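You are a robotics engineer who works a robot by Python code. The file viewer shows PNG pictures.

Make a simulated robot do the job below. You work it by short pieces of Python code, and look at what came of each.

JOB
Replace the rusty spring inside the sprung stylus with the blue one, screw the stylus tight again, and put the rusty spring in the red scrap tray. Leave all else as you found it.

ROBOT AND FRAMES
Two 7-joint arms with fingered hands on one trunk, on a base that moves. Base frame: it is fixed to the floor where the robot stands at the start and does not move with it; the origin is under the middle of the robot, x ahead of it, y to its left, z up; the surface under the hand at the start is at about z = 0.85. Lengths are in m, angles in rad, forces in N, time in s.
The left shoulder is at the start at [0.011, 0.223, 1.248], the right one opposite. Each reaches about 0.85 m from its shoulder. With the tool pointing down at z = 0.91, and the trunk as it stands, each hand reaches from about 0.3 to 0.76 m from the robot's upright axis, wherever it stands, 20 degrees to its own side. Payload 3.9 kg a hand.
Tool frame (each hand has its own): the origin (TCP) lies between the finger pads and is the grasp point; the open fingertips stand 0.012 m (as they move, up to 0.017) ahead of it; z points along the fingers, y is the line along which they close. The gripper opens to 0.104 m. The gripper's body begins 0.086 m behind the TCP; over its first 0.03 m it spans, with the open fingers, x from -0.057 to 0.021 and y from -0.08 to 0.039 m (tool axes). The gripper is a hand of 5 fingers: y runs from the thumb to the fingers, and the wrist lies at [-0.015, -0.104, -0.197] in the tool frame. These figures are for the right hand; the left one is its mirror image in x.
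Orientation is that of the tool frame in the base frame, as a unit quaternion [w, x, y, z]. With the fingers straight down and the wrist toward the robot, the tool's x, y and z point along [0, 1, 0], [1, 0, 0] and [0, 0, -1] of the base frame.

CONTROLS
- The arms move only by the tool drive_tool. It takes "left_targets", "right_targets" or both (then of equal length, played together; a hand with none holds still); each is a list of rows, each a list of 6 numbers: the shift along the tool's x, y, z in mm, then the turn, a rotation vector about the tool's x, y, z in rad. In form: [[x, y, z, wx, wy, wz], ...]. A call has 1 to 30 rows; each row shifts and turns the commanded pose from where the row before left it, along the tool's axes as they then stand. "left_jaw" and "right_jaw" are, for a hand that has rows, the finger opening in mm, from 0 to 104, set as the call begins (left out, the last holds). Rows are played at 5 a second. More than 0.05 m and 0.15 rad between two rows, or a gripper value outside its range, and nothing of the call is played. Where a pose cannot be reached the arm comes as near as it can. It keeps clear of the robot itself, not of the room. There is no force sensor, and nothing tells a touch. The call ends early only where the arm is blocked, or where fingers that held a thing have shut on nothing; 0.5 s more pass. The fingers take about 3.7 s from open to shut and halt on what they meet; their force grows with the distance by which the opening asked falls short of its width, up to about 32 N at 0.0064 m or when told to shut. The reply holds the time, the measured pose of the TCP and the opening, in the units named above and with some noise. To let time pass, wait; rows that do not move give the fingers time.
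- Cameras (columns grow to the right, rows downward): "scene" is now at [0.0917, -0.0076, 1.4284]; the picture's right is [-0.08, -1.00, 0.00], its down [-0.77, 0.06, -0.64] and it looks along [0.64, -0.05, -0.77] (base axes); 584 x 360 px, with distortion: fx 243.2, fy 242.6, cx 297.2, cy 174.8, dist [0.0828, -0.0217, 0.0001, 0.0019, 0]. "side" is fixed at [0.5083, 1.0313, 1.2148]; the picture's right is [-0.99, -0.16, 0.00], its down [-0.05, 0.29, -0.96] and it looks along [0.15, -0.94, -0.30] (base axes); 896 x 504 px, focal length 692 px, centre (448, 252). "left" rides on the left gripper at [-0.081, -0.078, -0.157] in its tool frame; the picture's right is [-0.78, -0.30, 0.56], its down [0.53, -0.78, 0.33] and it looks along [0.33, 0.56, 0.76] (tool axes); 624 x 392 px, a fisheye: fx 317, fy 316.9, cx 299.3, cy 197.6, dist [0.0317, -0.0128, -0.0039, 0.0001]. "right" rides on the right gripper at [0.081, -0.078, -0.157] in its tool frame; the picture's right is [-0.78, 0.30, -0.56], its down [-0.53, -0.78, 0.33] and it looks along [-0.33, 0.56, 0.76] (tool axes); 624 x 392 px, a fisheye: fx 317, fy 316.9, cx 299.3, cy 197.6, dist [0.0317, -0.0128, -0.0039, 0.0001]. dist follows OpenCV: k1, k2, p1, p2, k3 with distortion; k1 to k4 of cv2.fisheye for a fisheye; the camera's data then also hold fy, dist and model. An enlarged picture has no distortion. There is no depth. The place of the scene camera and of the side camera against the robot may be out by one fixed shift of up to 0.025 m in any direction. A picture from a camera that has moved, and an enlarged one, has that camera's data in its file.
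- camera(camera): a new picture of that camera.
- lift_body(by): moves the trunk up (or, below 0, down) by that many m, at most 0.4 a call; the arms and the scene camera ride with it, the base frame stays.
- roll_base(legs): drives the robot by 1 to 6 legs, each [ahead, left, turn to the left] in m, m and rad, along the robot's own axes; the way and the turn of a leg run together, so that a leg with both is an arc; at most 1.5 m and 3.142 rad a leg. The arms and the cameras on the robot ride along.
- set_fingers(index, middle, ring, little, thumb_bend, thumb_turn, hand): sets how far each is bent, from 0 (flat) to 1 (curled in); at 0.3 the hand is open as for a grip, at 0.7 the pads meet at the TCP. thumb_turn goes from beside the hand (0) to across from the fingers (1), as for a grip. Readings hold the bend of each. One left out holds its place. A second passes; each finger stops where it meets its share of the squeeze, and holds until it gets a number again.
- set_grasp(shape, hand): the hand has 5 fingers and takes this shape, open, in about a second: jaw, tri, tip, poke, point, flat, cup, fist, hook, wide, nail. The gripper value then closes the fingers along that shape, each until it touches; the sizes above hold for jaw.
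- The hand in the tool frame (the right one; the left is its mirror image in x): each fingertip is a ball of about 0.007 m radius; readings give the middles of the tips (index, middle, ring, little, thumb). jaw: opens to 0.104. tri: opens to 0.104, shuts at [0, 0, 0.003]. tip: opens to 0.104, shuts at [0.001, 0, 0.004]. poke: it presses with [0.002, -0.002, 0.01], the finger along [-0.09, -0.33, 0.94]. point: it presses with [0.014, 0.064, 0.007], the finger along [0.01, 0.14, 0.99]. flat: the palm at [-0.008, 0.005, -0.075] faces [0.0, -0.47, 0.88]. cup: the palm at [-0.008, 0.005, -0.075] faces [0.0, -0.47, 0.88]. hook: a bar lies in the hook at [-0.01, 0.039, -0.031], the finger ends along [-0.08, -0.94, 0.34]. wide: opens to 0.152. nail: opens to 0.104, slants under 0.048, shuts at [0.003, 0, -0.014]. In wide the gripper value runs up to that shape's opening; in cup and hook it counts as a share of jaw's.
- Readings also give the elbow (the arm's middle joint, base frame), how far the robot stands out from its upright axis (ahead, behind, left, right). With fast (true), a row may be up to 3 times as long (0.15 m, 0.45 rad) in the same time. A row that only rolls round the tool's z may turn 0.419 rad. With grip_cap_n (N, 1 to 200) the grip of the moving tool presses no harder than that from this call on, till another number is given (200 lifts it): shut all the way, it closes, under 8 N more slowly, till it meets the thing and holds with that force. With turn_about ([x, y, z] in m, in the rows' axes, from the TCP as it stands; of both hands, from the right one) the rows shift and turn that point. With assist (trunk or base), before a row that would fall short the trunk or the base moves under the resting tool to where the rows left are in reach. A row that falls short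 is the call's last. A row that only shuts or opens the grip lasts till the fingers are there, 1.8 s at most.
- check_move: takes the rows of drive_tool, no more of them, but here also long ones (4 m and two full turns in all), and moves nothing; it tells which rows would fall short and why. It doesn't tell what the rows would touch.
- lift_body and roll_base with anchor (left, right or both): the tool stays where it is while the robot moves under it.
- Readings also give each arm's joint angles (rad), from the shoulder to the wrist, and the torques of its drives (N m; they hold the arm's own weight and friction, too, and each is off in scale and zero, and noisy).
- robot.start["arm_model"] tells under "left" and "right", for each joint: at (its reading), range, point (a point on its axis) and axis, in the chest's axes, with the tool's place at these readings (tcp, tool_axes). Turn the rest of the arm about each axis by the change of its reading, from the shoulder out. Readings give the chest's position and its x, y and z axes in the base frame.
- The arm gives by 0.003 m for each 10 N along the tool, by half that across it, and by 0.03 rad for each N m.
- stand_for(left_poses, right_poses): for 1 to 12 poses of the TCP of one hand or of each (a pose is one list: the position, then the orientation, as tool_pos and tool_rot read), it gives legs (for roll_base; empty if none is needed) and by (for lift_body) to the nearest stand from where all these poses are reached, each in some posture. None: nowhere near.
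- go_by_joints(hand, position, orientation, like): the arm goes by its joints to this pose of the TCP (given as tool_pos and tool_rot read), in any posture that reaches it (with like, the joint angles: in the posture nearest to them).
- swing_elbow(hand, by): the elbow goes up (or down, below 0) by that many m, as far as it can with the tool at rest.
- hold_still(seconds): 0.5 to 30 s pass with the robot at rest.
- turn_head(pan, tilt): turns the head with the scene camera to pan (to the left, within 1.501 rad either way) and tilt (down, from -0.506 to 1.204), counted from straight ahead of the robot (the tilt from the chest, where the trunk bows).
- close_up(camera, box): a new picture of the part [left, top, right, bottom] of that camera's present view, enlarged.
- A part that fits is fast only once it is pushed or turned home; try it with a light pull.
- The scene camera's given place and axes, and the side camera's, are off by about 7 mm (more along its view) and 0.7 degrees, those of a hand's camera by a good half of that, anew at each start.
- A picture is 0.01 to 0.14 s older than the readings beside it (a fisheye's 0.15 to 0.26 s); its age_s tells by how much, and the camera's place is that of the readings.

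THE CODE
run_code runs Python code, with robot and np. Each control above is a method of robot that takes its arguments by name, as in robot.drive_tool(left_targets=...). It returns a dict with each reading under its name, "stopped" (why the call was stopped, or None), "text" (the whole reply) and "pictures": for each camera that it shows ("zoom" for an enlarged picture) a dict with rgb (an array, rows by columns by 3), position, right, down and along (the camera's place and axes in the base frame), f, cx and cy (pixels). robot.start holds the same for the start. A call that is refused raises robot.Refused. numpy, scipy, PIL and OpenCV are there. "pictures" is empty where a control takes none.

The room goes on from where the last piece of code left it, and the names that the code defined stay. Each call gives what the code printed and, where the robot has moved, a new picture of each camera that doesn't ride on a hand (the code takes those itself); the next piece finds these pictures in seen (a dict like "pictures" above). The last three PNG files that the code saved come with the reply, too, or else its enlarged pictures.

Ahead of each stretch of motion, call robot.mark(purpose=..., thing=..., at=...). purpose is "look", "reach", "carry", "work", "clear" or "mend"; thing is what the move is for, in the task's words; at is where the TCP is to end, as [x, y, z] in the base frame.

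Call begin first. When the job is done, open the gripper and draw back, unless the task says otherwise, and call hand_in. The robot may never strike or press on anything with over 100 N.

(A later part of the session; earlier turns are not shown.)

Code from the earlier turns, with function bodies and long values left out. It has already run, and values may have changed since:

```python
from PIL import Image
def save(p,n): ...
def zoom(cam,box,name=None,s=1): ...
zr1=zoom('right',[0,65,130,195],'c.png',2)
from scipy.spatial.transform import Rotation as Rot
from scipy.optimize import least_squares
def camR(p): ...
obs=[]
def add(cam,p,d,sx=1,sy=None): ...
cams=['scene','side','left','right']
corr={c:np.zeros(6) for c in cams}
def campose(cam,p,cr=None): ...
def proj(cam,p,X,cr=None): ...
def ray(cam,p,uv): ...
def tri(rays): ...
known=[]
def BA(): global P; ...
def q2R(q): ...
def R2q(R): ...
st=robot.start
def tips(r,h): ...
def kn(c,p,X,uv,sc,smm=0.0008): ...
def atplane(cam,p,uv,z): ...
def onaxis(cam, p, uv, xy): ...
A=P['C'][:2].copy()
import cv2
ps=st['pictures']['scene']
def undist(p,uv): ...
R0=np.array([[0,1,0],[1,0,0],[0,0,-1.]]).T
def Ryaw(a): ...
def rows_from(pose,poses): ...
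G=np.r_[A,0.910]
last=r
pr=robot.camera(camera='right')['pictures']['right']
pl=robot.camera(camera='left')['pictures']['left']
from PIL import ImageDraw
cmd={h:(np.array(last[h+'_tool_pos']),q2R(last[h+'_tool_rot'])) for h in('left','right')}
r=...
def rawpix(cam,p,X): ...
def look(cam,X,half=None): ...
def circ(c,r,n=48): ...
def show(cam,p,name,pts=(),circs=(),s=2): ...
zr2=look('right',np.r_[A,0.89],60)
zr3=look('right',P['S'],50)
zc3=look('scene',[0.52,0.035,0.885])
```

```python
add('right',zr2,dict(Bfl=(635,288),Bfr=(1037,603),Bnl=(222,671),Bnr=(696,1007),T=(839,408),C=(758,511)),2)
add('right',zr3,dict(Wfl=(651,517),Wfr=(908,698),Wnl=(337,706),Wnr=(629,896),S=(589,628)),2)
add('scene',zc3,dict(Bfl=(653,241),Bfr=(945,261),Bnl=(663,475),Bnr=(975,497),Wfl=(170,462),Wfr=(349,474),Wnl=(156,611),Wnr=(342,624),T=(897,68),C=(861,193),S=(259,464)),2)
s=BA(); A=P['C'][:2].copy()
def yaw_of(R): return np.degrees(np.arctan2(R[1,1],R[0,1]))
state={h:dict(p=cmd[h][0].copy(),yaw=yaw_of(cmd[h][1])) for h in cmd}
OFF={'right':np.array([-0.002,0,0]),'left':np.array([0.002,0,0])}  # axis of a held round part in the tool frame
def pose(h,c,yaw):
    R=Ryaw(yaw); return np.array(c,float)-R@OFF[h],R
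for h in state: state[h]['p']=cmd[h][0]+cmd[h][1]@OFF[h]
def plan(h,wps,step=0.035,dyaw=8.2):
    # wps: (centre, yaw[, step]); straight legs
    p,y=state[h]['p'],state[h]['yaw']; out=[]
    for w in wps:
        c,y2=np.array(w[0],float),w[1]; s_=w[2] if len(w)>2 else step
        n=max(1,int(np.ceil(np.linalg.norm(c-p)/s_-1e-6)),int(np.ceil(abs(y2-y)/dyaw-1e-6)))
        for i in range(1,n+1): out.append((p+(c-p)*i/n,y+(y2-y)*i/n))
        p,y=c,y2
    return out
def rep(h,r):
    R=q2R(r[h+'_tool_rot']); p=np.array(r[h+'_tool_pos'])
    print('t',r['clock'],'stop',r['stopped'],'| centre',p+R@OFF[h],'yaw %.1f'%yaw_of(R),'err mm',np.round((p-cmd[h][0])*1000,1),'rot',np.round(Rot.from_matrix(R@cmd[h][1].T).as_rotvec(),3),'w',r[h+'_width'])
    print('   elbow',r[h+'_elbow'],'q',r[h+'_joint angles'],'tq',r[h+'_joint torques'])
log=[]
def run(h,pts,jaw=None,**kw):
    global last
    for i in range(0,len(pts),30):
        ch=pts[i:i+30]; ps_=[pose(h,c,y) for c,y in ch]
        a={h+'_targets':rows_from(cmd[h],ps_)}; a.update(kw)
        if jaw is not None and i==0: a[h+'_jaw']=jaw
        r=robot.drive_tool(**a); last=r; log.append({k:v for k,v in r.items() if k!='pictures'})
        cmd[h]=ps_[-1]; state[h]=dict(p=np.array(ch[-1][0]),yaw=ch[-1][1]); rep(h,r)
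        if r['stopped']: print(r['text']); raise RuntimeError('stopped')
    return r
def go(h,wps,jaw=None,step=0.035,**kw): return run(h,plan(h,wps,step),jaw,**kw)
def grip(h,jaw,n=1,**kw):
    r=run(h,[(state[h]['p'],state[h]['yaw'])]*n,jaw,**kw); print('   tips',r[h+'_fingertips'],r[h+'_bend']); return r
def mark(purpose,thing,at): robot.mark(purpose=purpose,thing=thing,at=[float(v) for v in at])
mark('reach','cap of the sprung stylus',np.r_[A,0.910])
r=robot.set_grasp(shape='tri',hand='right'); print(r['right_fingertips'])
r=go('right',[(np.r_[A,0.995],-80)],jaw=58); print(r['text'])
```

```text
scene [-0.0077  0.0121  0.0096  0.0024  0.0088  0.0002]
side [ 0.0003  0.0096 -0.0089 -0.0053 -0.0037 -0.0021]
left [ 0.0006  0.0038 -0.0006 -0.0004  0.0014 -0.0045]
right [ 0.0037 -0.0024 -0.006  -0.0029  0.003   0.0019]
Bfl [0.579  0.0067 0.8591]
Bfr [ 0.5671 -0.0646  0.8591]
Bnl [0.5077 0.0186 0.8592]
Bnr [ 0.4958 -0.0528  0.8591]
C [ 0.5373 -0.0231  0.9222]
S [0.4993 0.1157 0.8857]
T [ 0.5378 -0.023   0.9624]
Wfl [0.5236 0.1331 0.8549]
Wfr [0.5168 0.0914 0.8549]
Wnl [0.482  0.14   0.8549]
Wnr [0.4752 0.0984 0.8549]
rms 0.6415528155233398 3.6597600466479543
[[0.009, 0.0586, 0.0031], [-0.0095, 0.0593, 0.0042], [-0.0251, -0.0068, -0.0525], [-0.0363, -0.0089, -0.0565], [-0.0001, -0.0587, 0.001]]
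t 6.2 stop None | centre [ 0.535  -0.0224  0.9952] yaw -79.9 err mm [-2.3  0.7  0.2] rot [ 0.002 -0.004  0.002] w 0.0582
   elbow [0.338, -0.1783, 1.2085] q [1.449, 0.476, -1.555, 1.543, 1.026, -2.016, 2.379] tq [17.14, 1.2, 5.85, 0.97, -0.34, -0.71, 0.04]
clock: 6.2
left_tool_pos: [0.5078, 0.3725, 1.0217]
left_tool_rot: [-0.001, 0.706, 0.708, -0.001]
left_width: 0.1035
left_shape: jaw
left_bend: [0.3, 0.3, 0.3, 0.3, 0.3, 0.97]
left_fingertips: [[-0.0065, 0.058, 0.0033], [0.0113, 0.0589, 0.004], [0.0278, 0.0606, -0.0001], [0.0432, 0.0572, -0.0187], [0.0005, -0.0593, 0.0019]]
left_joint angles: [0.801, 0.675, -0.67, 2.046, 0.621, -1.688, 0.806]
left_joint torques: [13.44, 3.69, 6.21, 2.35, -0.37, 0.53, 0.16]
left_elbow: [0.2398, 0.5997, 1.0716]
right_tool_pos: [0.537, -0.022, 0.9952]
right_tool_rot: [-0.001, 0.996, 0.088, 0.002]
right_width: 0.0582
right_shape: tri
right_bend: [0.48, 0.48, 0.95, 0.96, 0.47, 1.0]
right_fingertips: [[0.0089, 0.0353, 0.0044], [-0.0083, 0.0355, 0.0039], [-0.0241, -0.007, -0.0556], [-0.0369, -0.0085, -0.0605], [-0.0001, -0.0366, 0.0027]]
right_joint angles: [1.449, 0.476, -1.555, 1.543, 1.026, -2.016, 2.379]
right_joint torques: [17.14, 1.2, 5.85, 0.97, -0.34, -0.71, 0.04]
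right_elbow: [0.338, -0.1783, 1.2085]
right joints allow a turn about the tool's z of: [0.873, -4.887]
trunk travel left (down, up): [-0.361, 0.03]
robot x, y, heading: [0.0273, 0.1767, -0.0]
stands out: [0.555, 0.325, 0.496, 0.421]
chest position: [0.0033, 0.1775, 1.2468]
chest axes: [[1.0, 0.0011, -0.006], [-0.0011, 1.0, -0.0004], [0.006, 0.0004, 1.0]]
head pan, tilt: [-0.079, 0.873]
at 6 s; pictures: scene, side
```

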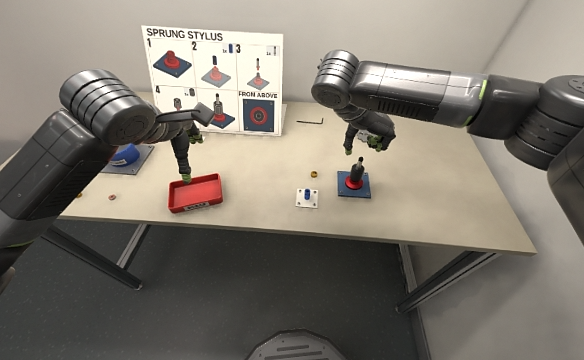

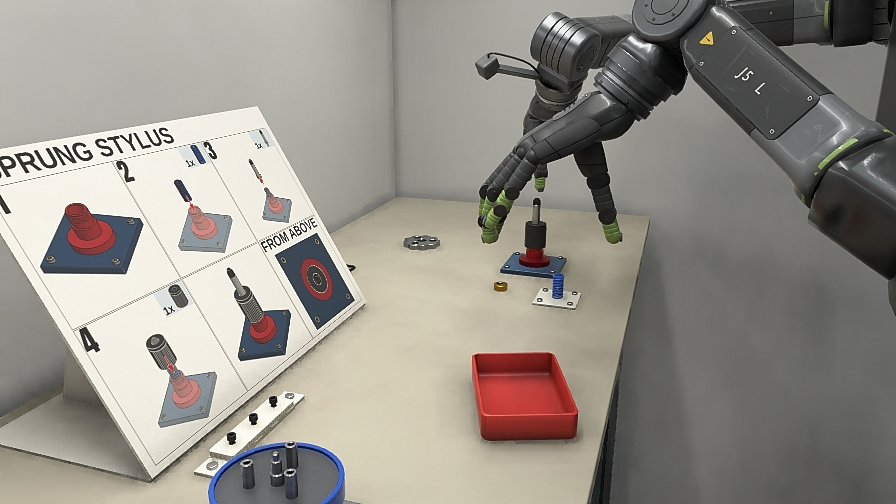

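```python
OFF={'right':np.zeros(3),'left':np.zeros(3)}
for h in state: state[h]['p']=cmd[h][0].copy()
zr4=look('right',np.r_[A,0.90],80); show('right',zr4,'a.png',P.values())
tr=tips(last,'right')
zc4=look('scene',np.r_[A,0.965]); show('scene',zc4,'b.png',list(P.values())+list(tr))
zs4=look('side',np.r_[A,0.97]); show('side',zs4,'c.png',list(P.values())+list(tr),s=1)
print(robot.check_move(right_targets=[[0]*6])['text'])
```

```text
every row is in reach
right fingertips at the last pose, as now bent (base frame): [[0.553, -0.056, 0.991], [0.536, -0.059, 0.991], [0.512, -0.02, 1.051], [0.5, -0.021, 1.056], [0.531, 0.014, 0.993]]
at 6 s; pictures: scene, side, a.png, b.png, c.png
```

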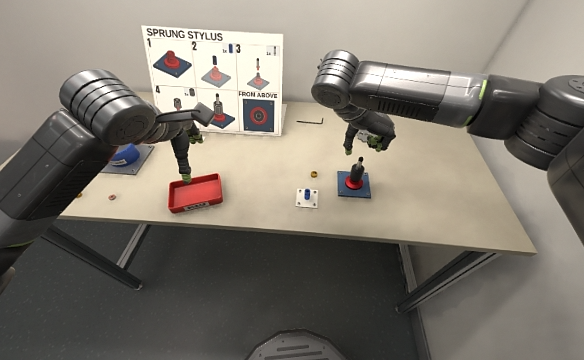

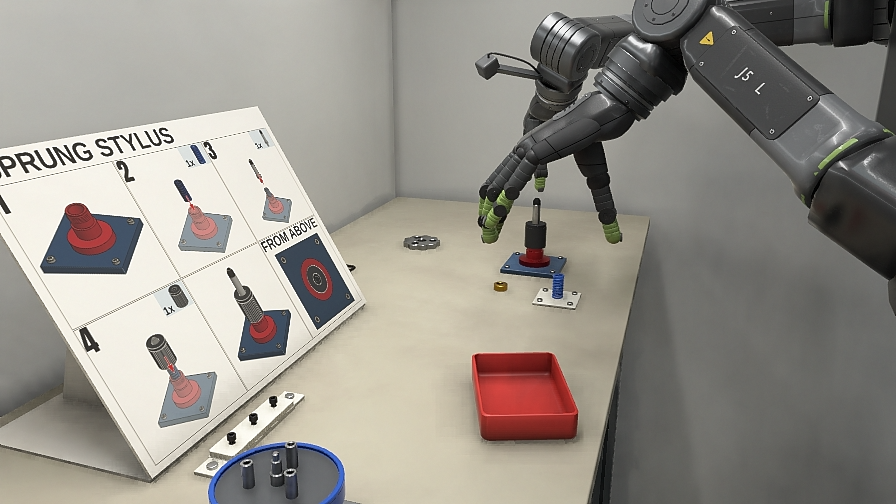

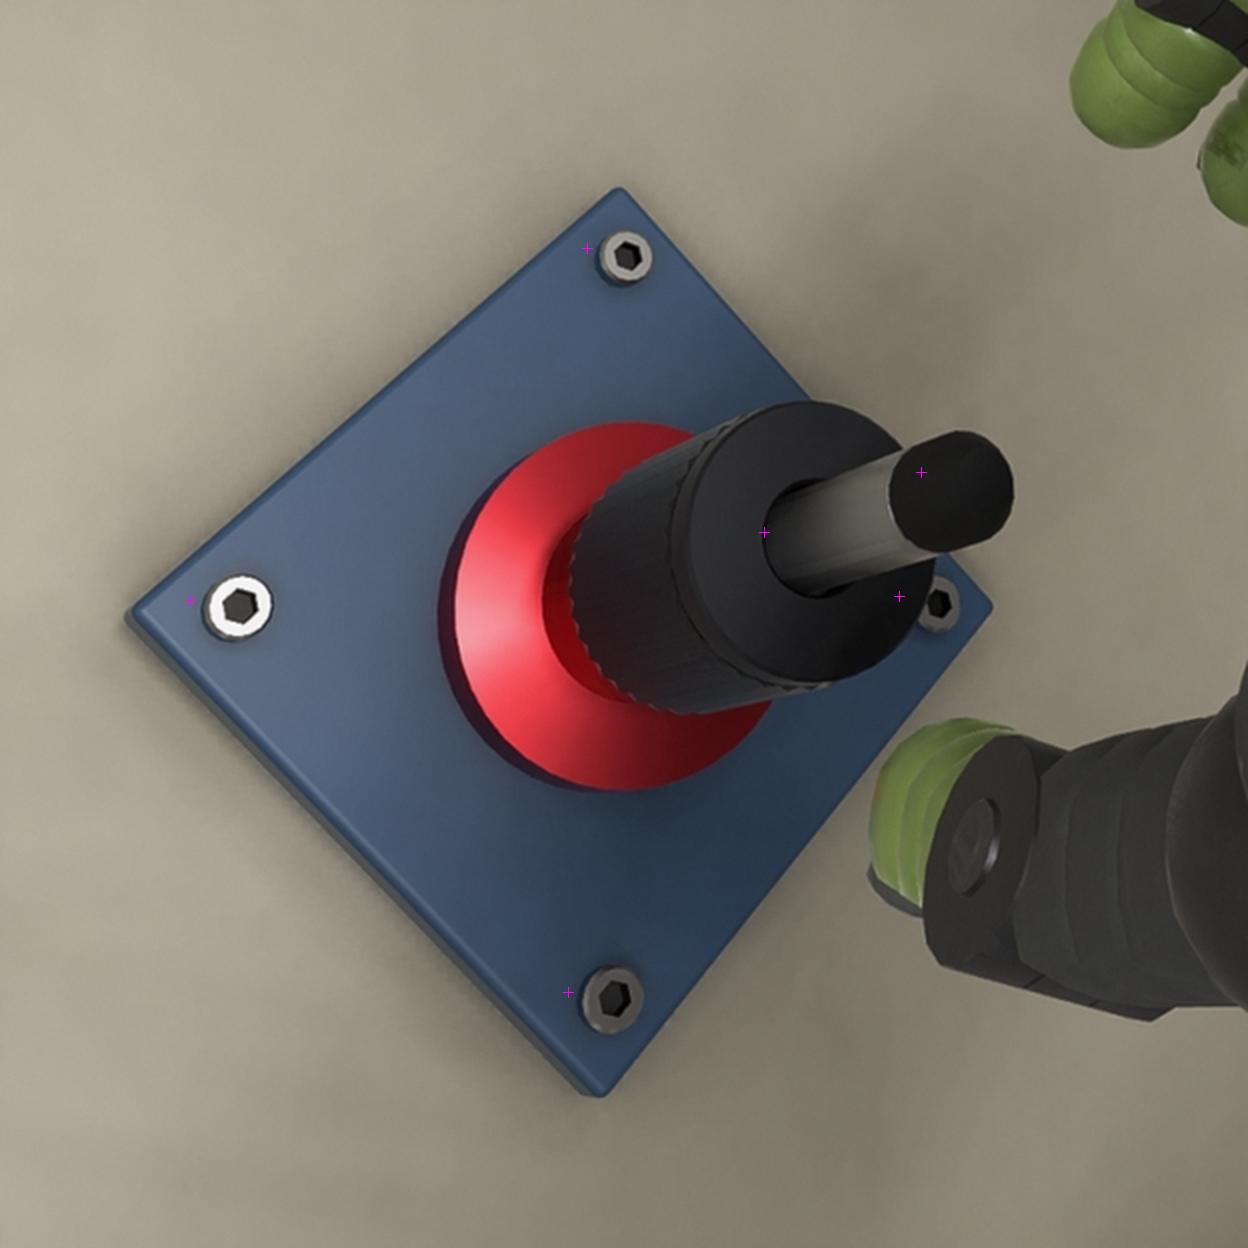

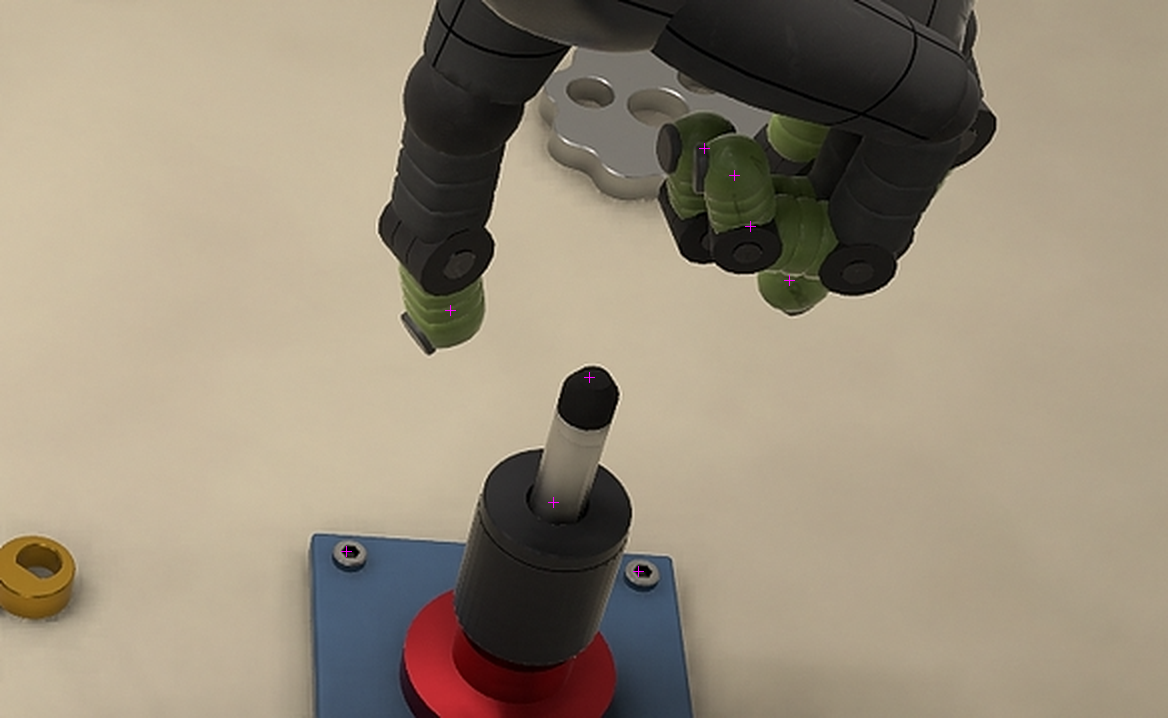

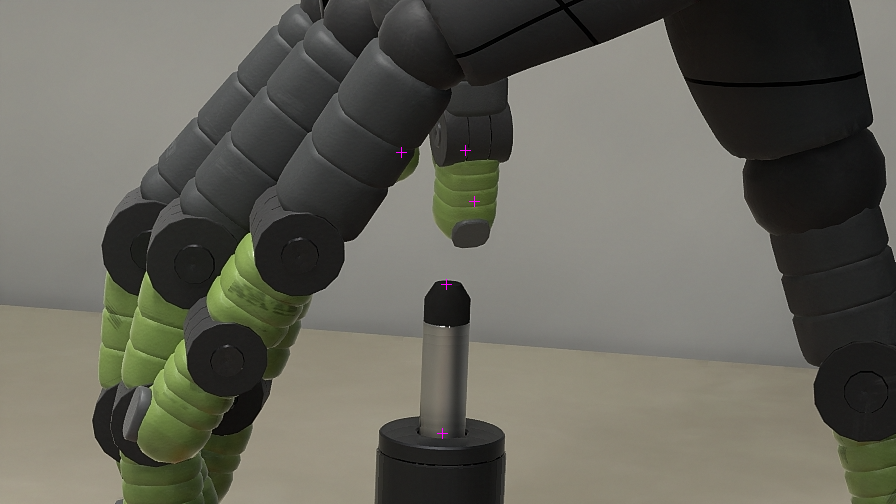

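```python
def addauto(cam,p,uvs,s=2):
    d={}
    for uv in uvs:
        k=min((k for k in P if k[0] in 'BW'),key=lambda k:np.linalg.norm(proj(cam,p,P[k])*s-uv)); d[k]=uv
    print(d); add(cam,p,d,s)
addauto('right',zr4,[(628,256),(240,606),(615,999),(939,603)]); add('right',zr4,dict(C=(813,541)),2)
addauto('scene',zc4,[(350,552),(643,571)])
kn('side',zs4,tr[4],(464,209),1); kn('scene',zc4,tr[4],(447,312),2); kn('scene',zc4,tr[1],(792,281),2)
s=BA(); A=P['C'][:2].copy()
for c,p,X,uv,sg in known: print(c,np.round((proj(c,p,X)-uv)/sg*0.8,1))
```

```text
{'Bfr': (628, 256), 'Bfl': (240, 606), 'Bnl': (615, 999), 'Bnr': (939, 603)}
{'Bfl': (350, 552), 'Bfr': (643, 571)}
scene [-0.0061  0.0067  0.0068 -0.0082  0.0057  0.0007]
side [-0.0008  0.0106 -0.0029 -0.0043  0.002  -0.0133]
left [-0.0007  0.0024 -0.003  -0.0109  0.005   0.0038]
right [ 0.0039 -0.0022 -0.0079 -0.0075 -0.0032  0.0006]
Bfl [0.5742 0.0079 0.8613]
Bfr [ 0.5623 -0.0633  0.8614]
Bnl [0.5033 0.0197 0.8616]
Bnr [ 0.4914 -0.0515  0.8615]
C [ 0.5331 -0.022   0.9243]
S [0.4953 0.1165 0.8882]
T [ 0.5343 -0.0221  0.964 ]
Wfl [0.5192 0.1339 0.8576]
Wfr [0.5123 0.0924 0.8576]
Wnl [0.4778 0.1409 0.8577]
Wnr [0.471  0.0994 0.8577]
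rms 1.190865233300325 6.751747977785638
side [-0.2  1.2]
side [-1.7  0.4]
side [-1.9 -0.6]
side [-3.   0.4]
scene [1.9 1. ]
scene [1.4 0.8]
scene [2.1 0.3]
scene [ 0.9 -1. ]
scene [ 0.2 -0.1]
scene [ 0.3 -1. ]
scene [-2.1 -0.5]
left [1.4 0.2]
left [ 0.7 -0.2]
left [ 0.8 -0.4]
left [ 1.3 -2.4]
right [ 1.3 -2. ]
right [ 0.7 -1.6]
right [ 1.4 -1.8]
right [ 1.2 -5.4]
side [-0.4 -0.9]
scene [ 0.7 -1.2]
scene [-0.8 -1.1]
at 6 s; pictures: none, as the robot has not moved
```

```python
stations=[]   # (cam, camera position, pivot)
def station(cam,pos):
    for i,(c,q) in enumerate(stations):
        if c==cam and np.linalg.norm(q-pos)<(0.004 if cam!='scene' else 0.0008): return i
    stations.append((cam,np.array(pos))); return len(stations)-1
CAMOFF={'right':np.array([0.081,-0.078,-0.157]),'left':np.array([-0.081,-0.078,-0.157])}
def hst(r,h): return station(h,np.array(r[h+'_tool_pos'])+q2R(r[h+'_tool_rot'])@CAMOFF[h])
for c,p,k,uv in obs:
    if c!='side': station(c,p['position'])
kst=[]
for c,p,X,uv,sg in known:
    cand=[(st,'left'),(st,'right'),(last,'right')]
    r_,h_=min(cand,key=lambda t:np.linalg.norm(tips(*t)-X,axis=1).min()); kst.append(hst(r_,h_))
print(stations,kst)
def BA2(verbose=True):
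    global P,E
    names=sorted({o[2] for o in obs}); ost=[None if c=='side' else station(c,p['position']) for c,p,k,uv in obs]
    kct=[None if c=='side' else station(c,p['position']) for c,p,*_ in known]; n=len(stations)
    Ro=[camR(o[1]) for o in obs]; Rk=[camR(o[1]) for o in known]
    def res(x):
        cr={c:(x[6*i:6*i+3],Rot.from_rotvec(x[6*i+3:6*i+6]).as_matrix()) for i,c in enumerate(cams)}; E=x[24:24+6*n].reshape(-1,6); Q=dict(zip(names,x[24+6*n:].reshape(-1,3))); r=[]
        RE=Rot.from_rotvec(E[:,3:]).as_matrix()
        def inv(i,X): return X if i is None else stations[i][1]+RE[i].T@(X-stations[i][1]-E[i,:3])
        def fw(i,X): return stations[i][1]+E[i,:3]+RE[i]@(X-stations[i][1])
        def pj(c,p,R,X):
            q=((X-p['position'])@R-cr[c][0])@cr[c][1]; return np.array([p['cx']+p['f']*q[0]/q[2],p['cy']+p['f']*q[1]/q[2]])
        for (c,p,k,uv),i,R in zip(obs,ost,Ro): r+=list((pj(c,p,R,inv(i,Q[k]))-uv)/0.6)
        for (c,p,X,uv,s),i,j,R in zip(known,kct,kst,Rk): r+=list((pj(c,p,R,inv(i,fw(j,X)))-uv)/s)
        for i,c in enumerate(cams):
            s=(0.015,0.010) if c in('scene','side') else (0.003,0.005)
            r+=list(x[6*i:6*i+3]/s[0])+list(x[6*i+3:6*i+6]/s[1])
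        r+=list(E[:,:3].ravel()/0.0012)+list(E[:,3:].ravel()/0.003)
        for g in 'BW':
            z=np.array([Q[g+k][2] for k in('nl','nr','fl','fr')]); r+=list((z-z.mean())/0.00005)
        m=np.mean([Q['B'+k] for k in('nl','nr','fl','fr')],0)
        r+=list((Q['C']-m)[:2]/0.0002)
        return np.array(r)
    s=least_squares(res,np.r_[np.concatenate([corr[c] for c in cams]),np.zeros(6*n),np.ravel([P[k] for k in names])],x_scale=0.001)
    for i,c in enumerate(cams): corr[c]=s.x[6*i:6*i+6]; print(c,corr[c])
    E=s.x[24:24+6*n].reshape(-1,6); P=dict(zip(names,s.x[24+6*n:].reshape(-1,3)))
    for (c,q),e in zip(stations,E): print(c,q,e)
    for k in names: print(k,P[k])
    print('rms',np.sqrt(np.mean(s.fun**2)),np.abs(s.fun).max())
    return s
s=BA2()
print(np.round(s.fun[2*len(obs):2*len(obs)+2*len(known)].reshape(-1,2)*0.8,1).tolist())
for p_,r_ in((zr1,st),(zr4,last)):
    R=q2R(r_['right_tool_rot']); print(R.T@(p_['position']-np.array(r_['right_tool_pos'])),Rot.from_matrix(R.T@camR(p_)).as_rotvec())
```

```text
[('scene', array([ 0.0917, -0.0076,  1.4284])), ('left', array([0.4017, 0.1121, 1.1778])), ('right', array([ 0.3991, -0.1946,  1.2324])), ('right', array([ 0.4297, -0.0163,  1.2329])), ('scene', array([0.1217, 0.1713, 1.4284])), ('right', array([0.6032, 0.0683, 1.1529])), ('scene', array([0.1222, 0.1702, 1.428 ]))] [1, 1, 1, 2, 1, 1, 1, 2, 2, 2, 2, 1, 1, 1, 1, 2, 2, 2, 2, 5, 5, 5]
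scene [-0.0082  0.011   0.0124  0.0017  0.0105 -0.0002]
side [ 0.0006  0.0095  0.0001 -0.0035 -0.0019 -0.0037]
left [ 0.0008  0.0037 -0.0006 -0.0028  0.0022 -0.0019]
right [ 0.003  -0.0028 -0.0055 -0.0017  0.0033  0.0026]
scene [ 0.0917 -0.0076  1.4284] [-0.0008  0.0001  0.0004  0.0004 -0.0008 -0.0001]
left [0.4017 0.1121 1.1778] [ 0.0004 -0.0008  0.0006 -0.0016 -0.001  -0.0001]
right [ 0.3991 -0.1946  1.2324] [-0.0005  0.0012  0.0002 -0.0026  0.0001  0.0009]
right [ 0.4297 -0.0163  1.2329] [-0.0014 -0.0011  0.      0.0001 -0.0004  0.0001]
scene [0.1217 0.1713 1.4284] [ 0.0001 -0.0007 -0.0001 -0.      0.0002 -0.0008]
right [0.6032 0.0683 1.1529] [ 0.0014  0.0006 -0.0007  0.0047 -0.0036  0.0013]
scene [0.1222 0.1702 1.428 ] [ 0.0007  0.0006 -0.0004 -0.0012  0.0005  0.0003]
Bfl [0.5775 0.0062 0.8616]
Bfr [ 0.5657 -0.0646  0.8616]
Bnl [0.5068 0.018  0.8616]
Bnr [ 0.495  -0.0528  0.8616]
C [ 0.5361 -0.0233  0.9242]
S [0.4985 0.1145 0.8878]
T [ 0.5366 -0.0233  0.9641]
Wfl [0.5226 0.1317 0.8573]
Wfr [0.5158 0.0903 0.8573]
Wnl [0.4813 0.1386 0.8573]
Wnr [0.4745 0.0973 0.8573]
rms 0.5763490357910562 2.6071687579642346
[[1.3, -0.1], [-0.9, 0.1], [-1.0, -0.8], [-1.1, -0.2], [0.3, 0.7], [-0.4, 0.5], [0.2, 0.1], [0.9, -0.2], [0.3, 0.7], [0.4, -0.2], [-0.7, -0.2], [0.5, 0.6], [-0.4, 0.2], [-0.5, 0.0], [0.0, -0.5], [0.8, -0.1], [0.3, 0.4], [1.1, 0.2], [0.8, -2.0], [-0.6, 0.8], [-0.6, -0.5], [-2.1, 0.1]]
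[ 0.082  -0.0797 -0.1569] [-0.67    0.6733  2.5062]
[ 0.0817 -0.0776 -0.1572] [-0.6779  0.6709  2.5082]
at 6 s; pictures: none, as the robot has not moved
```

```python
A=P['C'][:2].copy()
# the commanded pose, as check_move told it, lies about 1.5 mm short of my record
cmd['right']=(cmd['right'][0]+[-0.0015,0.0005,0],cmd['right'][1]); state['right']['p']=cmd['right'][0].copy()
r=go('right',[(np.r_[A,0.930],-80,0.025),(np.r_[A,0.910],-80,0.01)],jaw=46)
def views(h,X,circs=(),half=60,cs=None):
    global V
    t=tips(last,h); V={}
    for c,n in zip(cs or (h,'scene','side'),('a.png','b.png','c.png')):
        V[c]=look(c,X,half if c in('left','right') else None); show(c,V[c],n,[P[k] for k in P if k[0] in 'BW']+[t[0],t[1],t[4]],circs,s=2 if c!='side' else 1)
views('right',np.r_[A,0.91],[(P['C'],0.0165)]); print(last['right_fingertips'])
```

```text
t 7.6 stop None | centre [ 0.5367 -0.0235  0.9097] yaw -79.9 err mm [ 0.6 -0.2 -0.3] rot [ 0.002 -0.002  0.002] w 0.0452
   elbow [0.342, -0.1658, 1.1881] q [1.398, 0.442, -1.749, 1.468, 1.03, -1.81, 2.464] tq [16.6, 0.85, 5.64, 0.68, -0.43, -0.64, 0.01]
[[0.0099, 0.0306, 0.0046], [-0.0083, 0.0302, 0.003], [-0.0251, -0.0073, -0.0548], [-0.0357, -0.0077, -0.0611], [0.0002, -0.0309, 0.003]]
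at 8 s; pictures: scene, side, a.png, b.png, c.png
```

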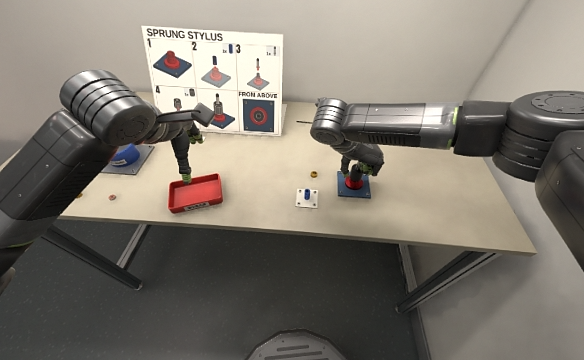

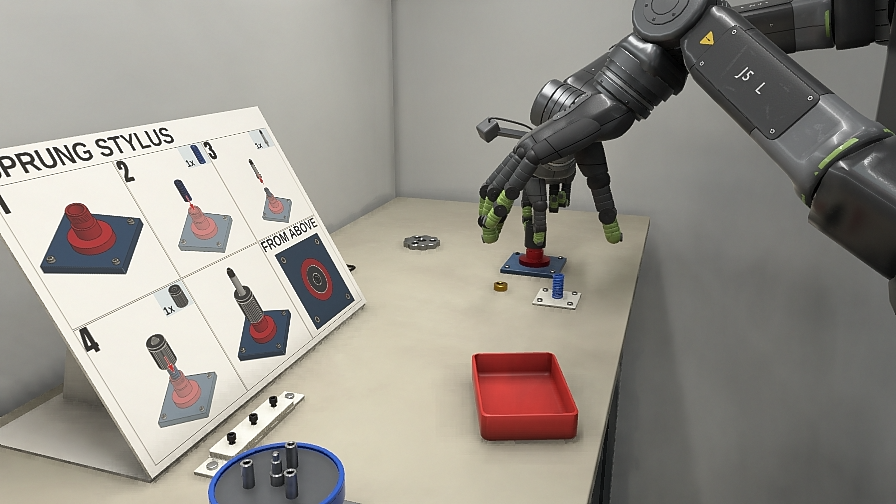

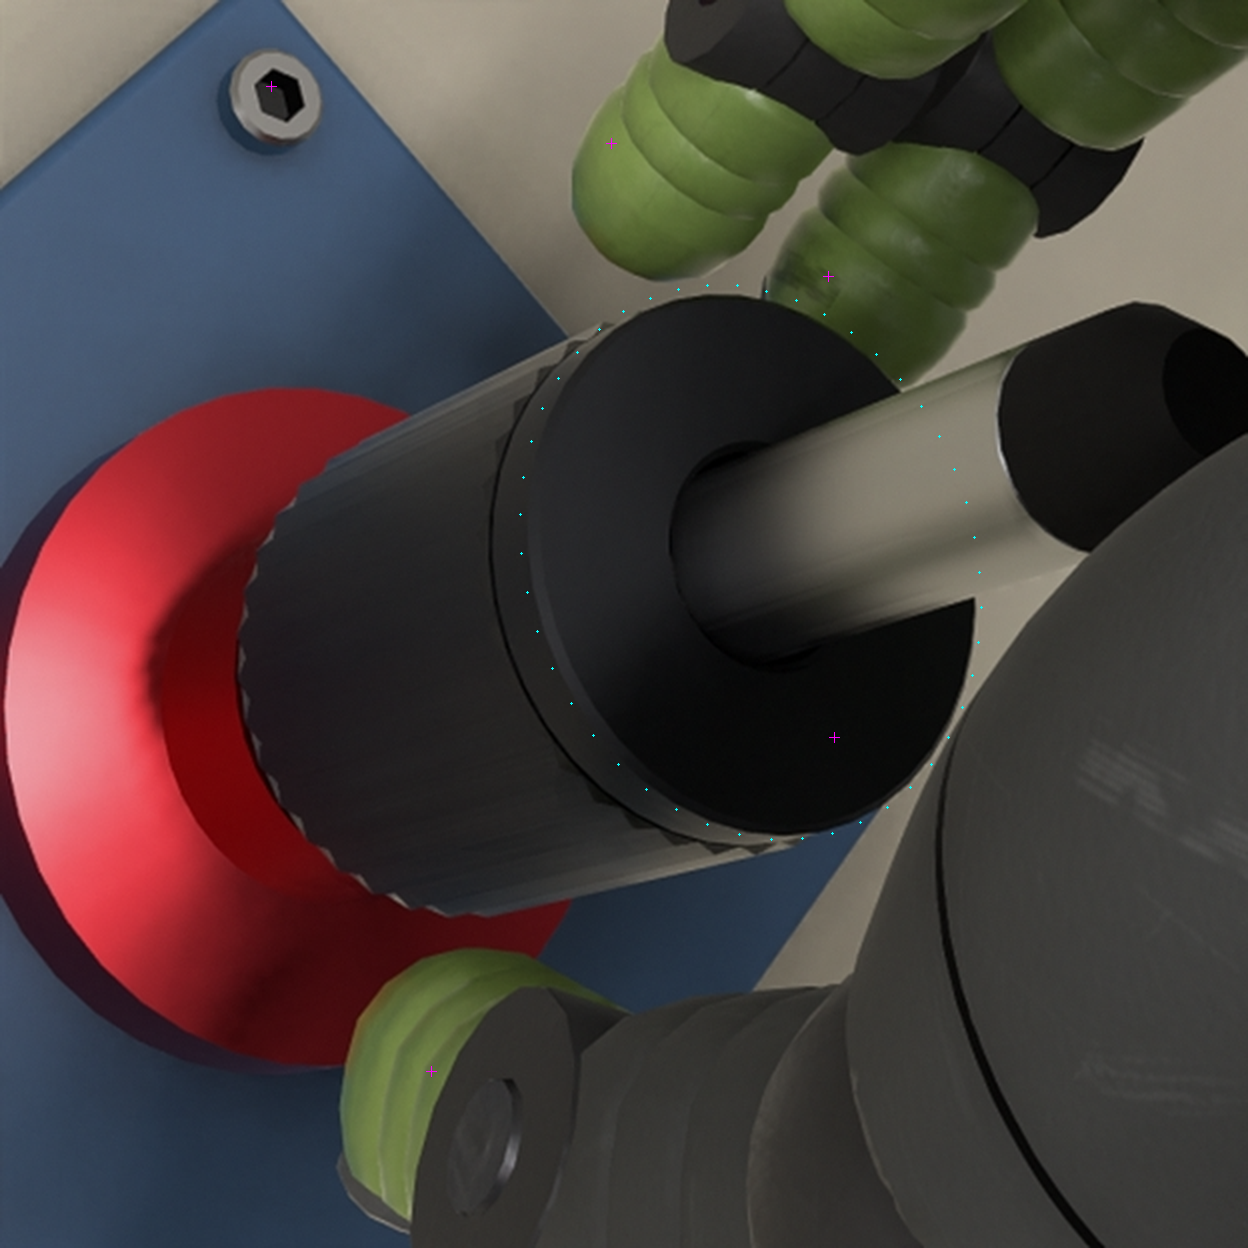

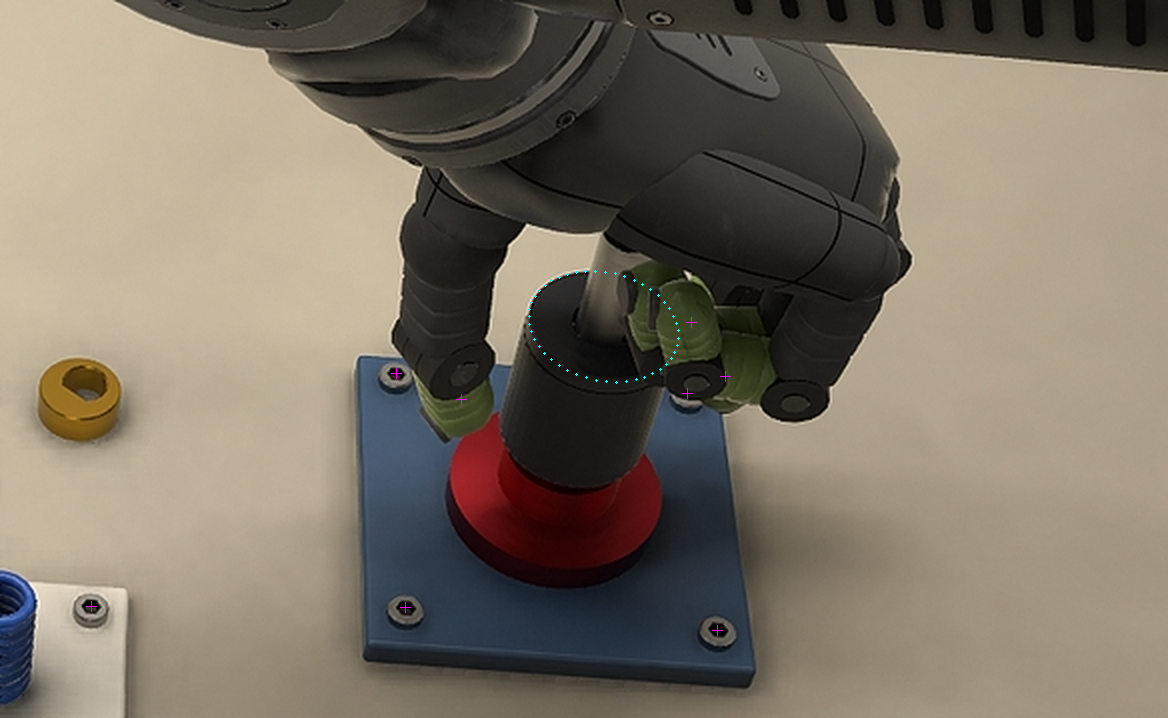

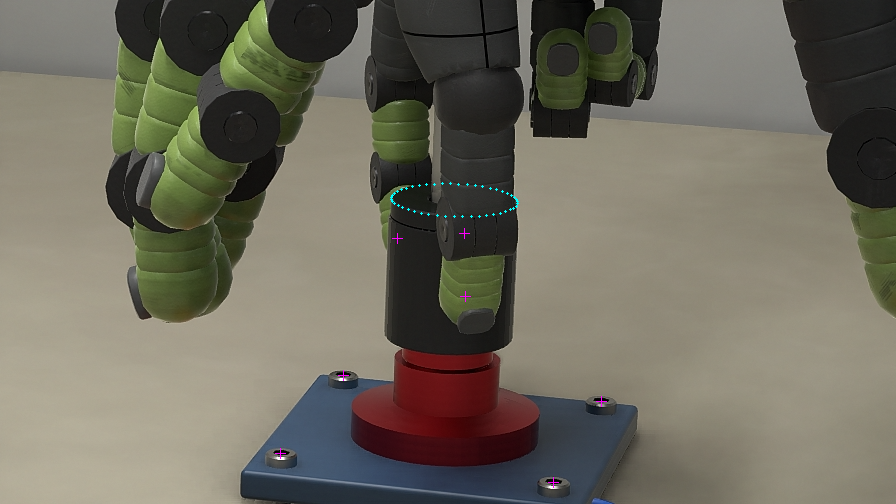

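```python
AR=A+[0.0006,0]
mark('work','cap of the sprung stylus',np.r_[AR,0.912])
r=run('right',[(np.r_[AR,0.910],-80)],jaw=0)
r=grip('right',0)
SB=[470,190,620,274]
z0=zoom('side',SB)
r=go('right',[(np.r_[AR,0.911],40)]); print(r['right_fingertips'])
z1=zoom('side',SB)
views('right',np.r_[A,0.91],[(P['C'],0.0165)],cs=('right','scene'))
Image.fromarray(np.hstack([z0['rgb'][:,200:620],z1['rgb'][:,200:620]])).resize((1680,1008),Image.LANCZOS).save('c.png')
```

```text
t 10.1 stop None | centre [ 0.5368 -0.0235  0.9096] yaw -80.2 err mm [ 0.1 -0.2 -0.4] rot [ 0.    -0.002 -0.004] w 0.0212
   elbow [0.3389, -0.1667, 1.1907] q [1.398, 0.442, -1.747, 1.464, 1.03, -1.81, 2.464] tq [18.61, 2.76, 5.7, 0.01, -1.13, -1.0, 0.04]
t 10.4 stop None | centre [ 0.5368 -0.0236  0.9097] yaw -80.0 err mm [ 0.1 -0.3 -0.3] rot [ 0.  0. -0.] w 0.0209
   elbow [0.3389, -0.1667, 1.1907] q [1.398, 0.442, -1.747, 1.464, 1.03, -1.808, 2.463] tq [18.51, 2.78, 5.54, -0.32, -1.13, -1.14, 0.07]
   tips [[0.0103, 0.0185, 0.004], [-0.0084, 0.0189, 0.003], [-0.025, -0.0038, -0.0657], [-0.0367, -0.0057, -0.071], [0.0006, -0.0203, 0.0023]] [0.61, 0.61, 1.0, 1.0, 0.6, 1.0]
t 13.9 stop None | centre [ 0.5339 -0.0215  0.9112] yaw 40.4 err mm [-2.8  1.8  0.2] rot [ 0.008 -0.002  0.006] w 0.0206
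   elbow [0.2705, -0.2824, 1.2605] q [1.684, 0.846, -2.178, 1.693, 1.408, -0.398, 0.258] tq [18.03, 2.94, 7.13, -4.44, -0.82, 0.72, -0.32]
[[0.0089, 0.0169, 0.0036], [-0.0094, 0.0198, 0.0028], [-0.025, -0.0038, -0.0657], [-0.0367, -0.0057, -0.071], [0.0006, -0.0203, 0.0023]]
at 14 s; pictures: scene, side, a.png, b.png, c.png
```

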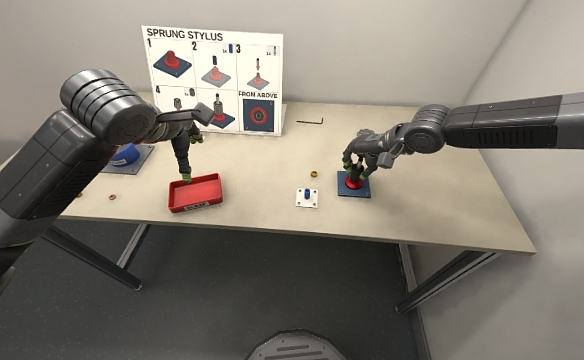

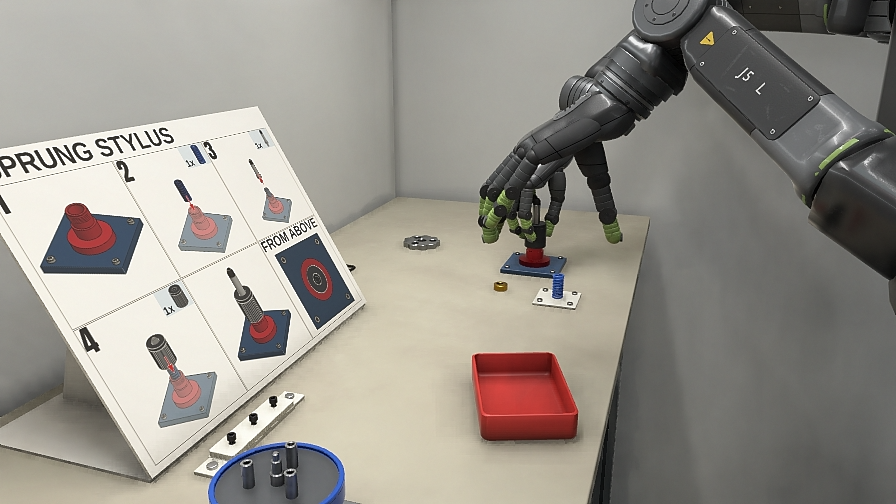

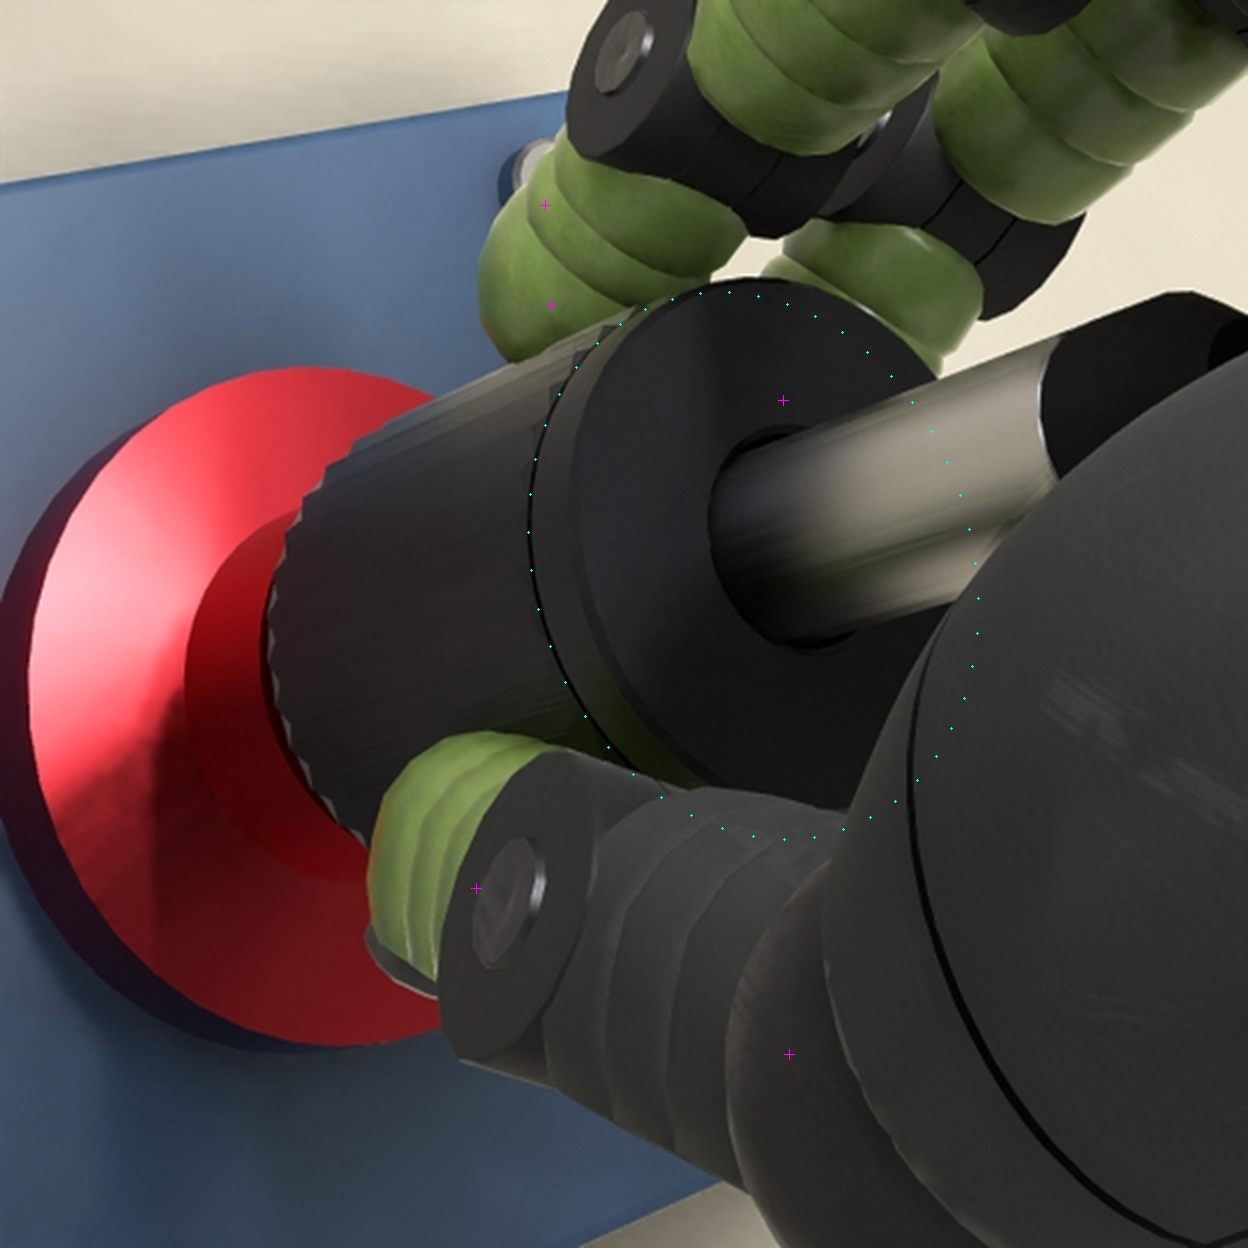

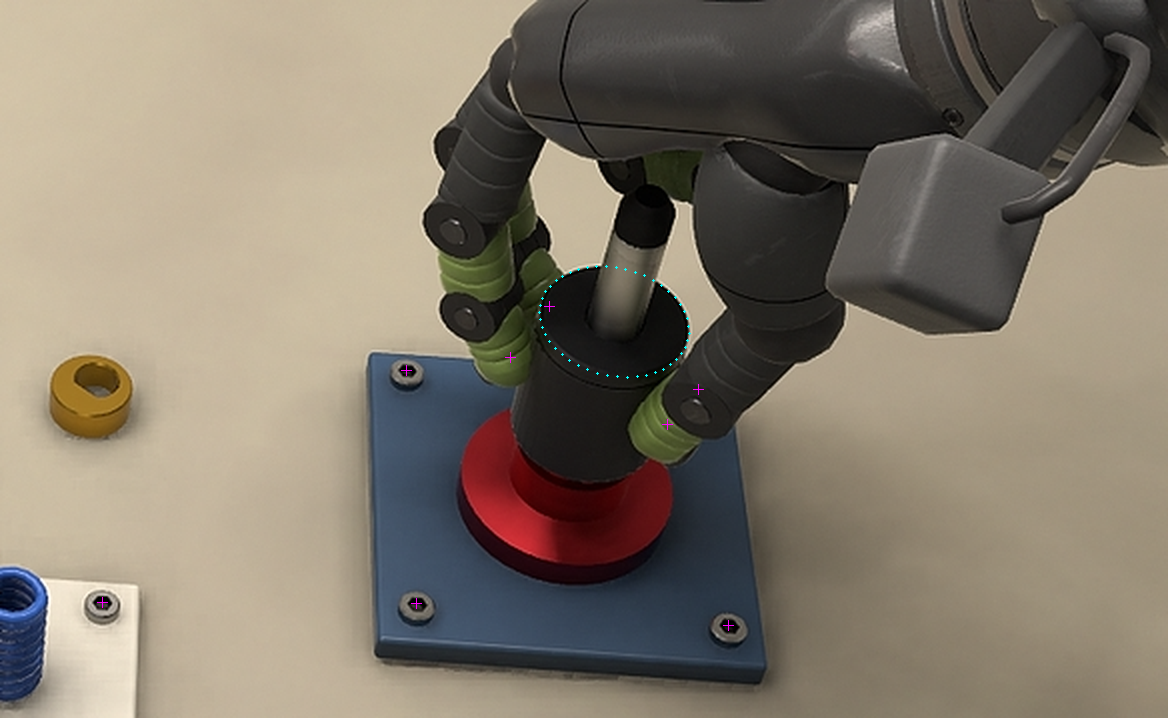

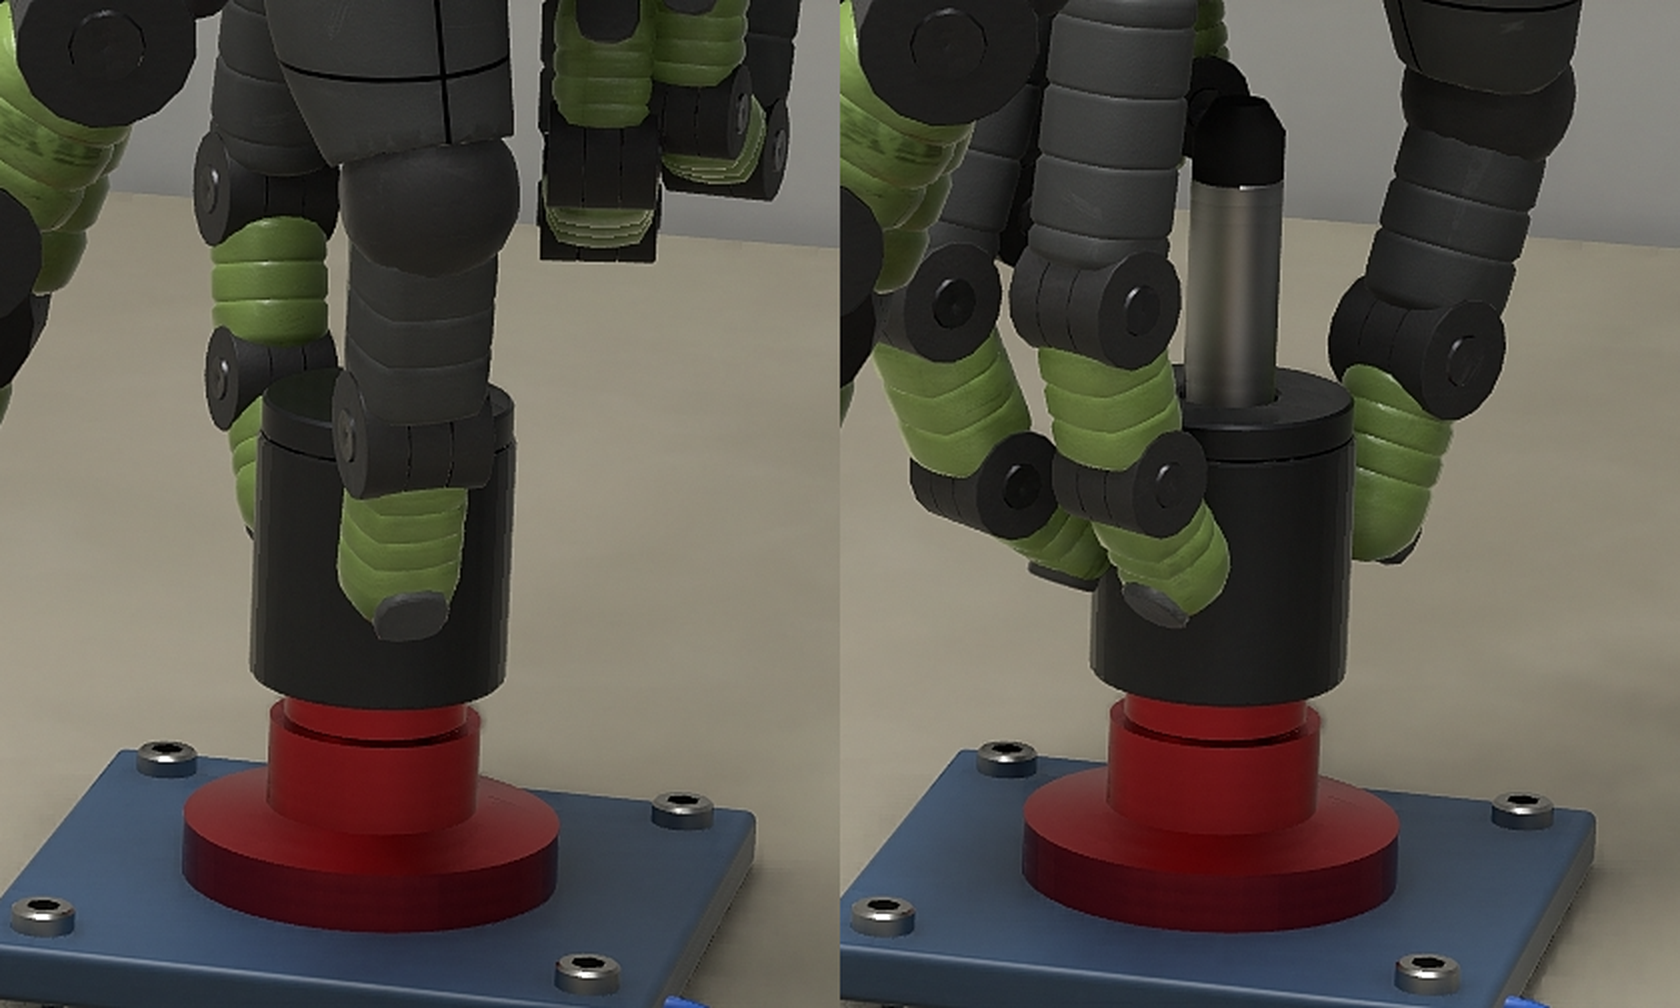

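```python
def capedge(p):
    im=p['rgb'].astype(float); red=(im[...,0]-im[...,1])[:,378:398].mean(1)
    i=np.argmax(red[200:]>25)+200
    hi=red[i+2:i+5].mean(); lo=red[i-6:i-3].mean(); m=(hi+lo)/2
    j=i-4+np.argmax(red[i-4:]>m); return j-1+(m-red[j-1])/(red[j]-red[j-1])
e0=capedge(z0); PXMM=abs(np.diff(proj('side',z0,np.array([[A[0],A[1]+0.017,0.886],[A[0],A[1]+0.017,0.887]]))[:,1])[0])
def rise(p=None):
    global zlast
    zlast=p or zoom('side',SB); return round(float((e0-capedge(zlast))/PXMM),2)
print(e0,PXMM,rise(z1), last['stands out'])
r=go('right',[(np.r_[AR,0.9116],150)]); print(r['right_fingertips'],r['stands out'])
print('rise',rise())
views('right',np.r_[A,0.91],[(P['C'],0.0165)])
```

```text
354.4930444087747 3.657855183156414 0.44 [0.562, 0.326, 0.496, 0.536]
t 17.5 stop None | centre [ 0.5345 -0.0287  0.9105] yaw 150.3 err mm [-2.2 -5.4 -1.1] rot [0.003 0.006 0.004] w 0.0207
   elbow [0.3515, -0.1395, 1.191] q [1.414, 0.351, -1.789, 0.67, 2.166, -1.733, -2.332] tq [21.33, -2.08, 6.1, -0.62, 1.25, 1.19, -0.34]
[[0.008, 0.0167, 0.0037], [-0.0101, 0.0203, 0.0046], [-0.025, -0.0038, -0.0657], [-0.0367, -0.0057, -0.071], [-0.0031, -0.0191, 0.0023]] [0.66, 0.325, 0.495, 0.386]
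rise 0.9
at 17 s; pictures: scene, side, a.png, b.png, c.png
```

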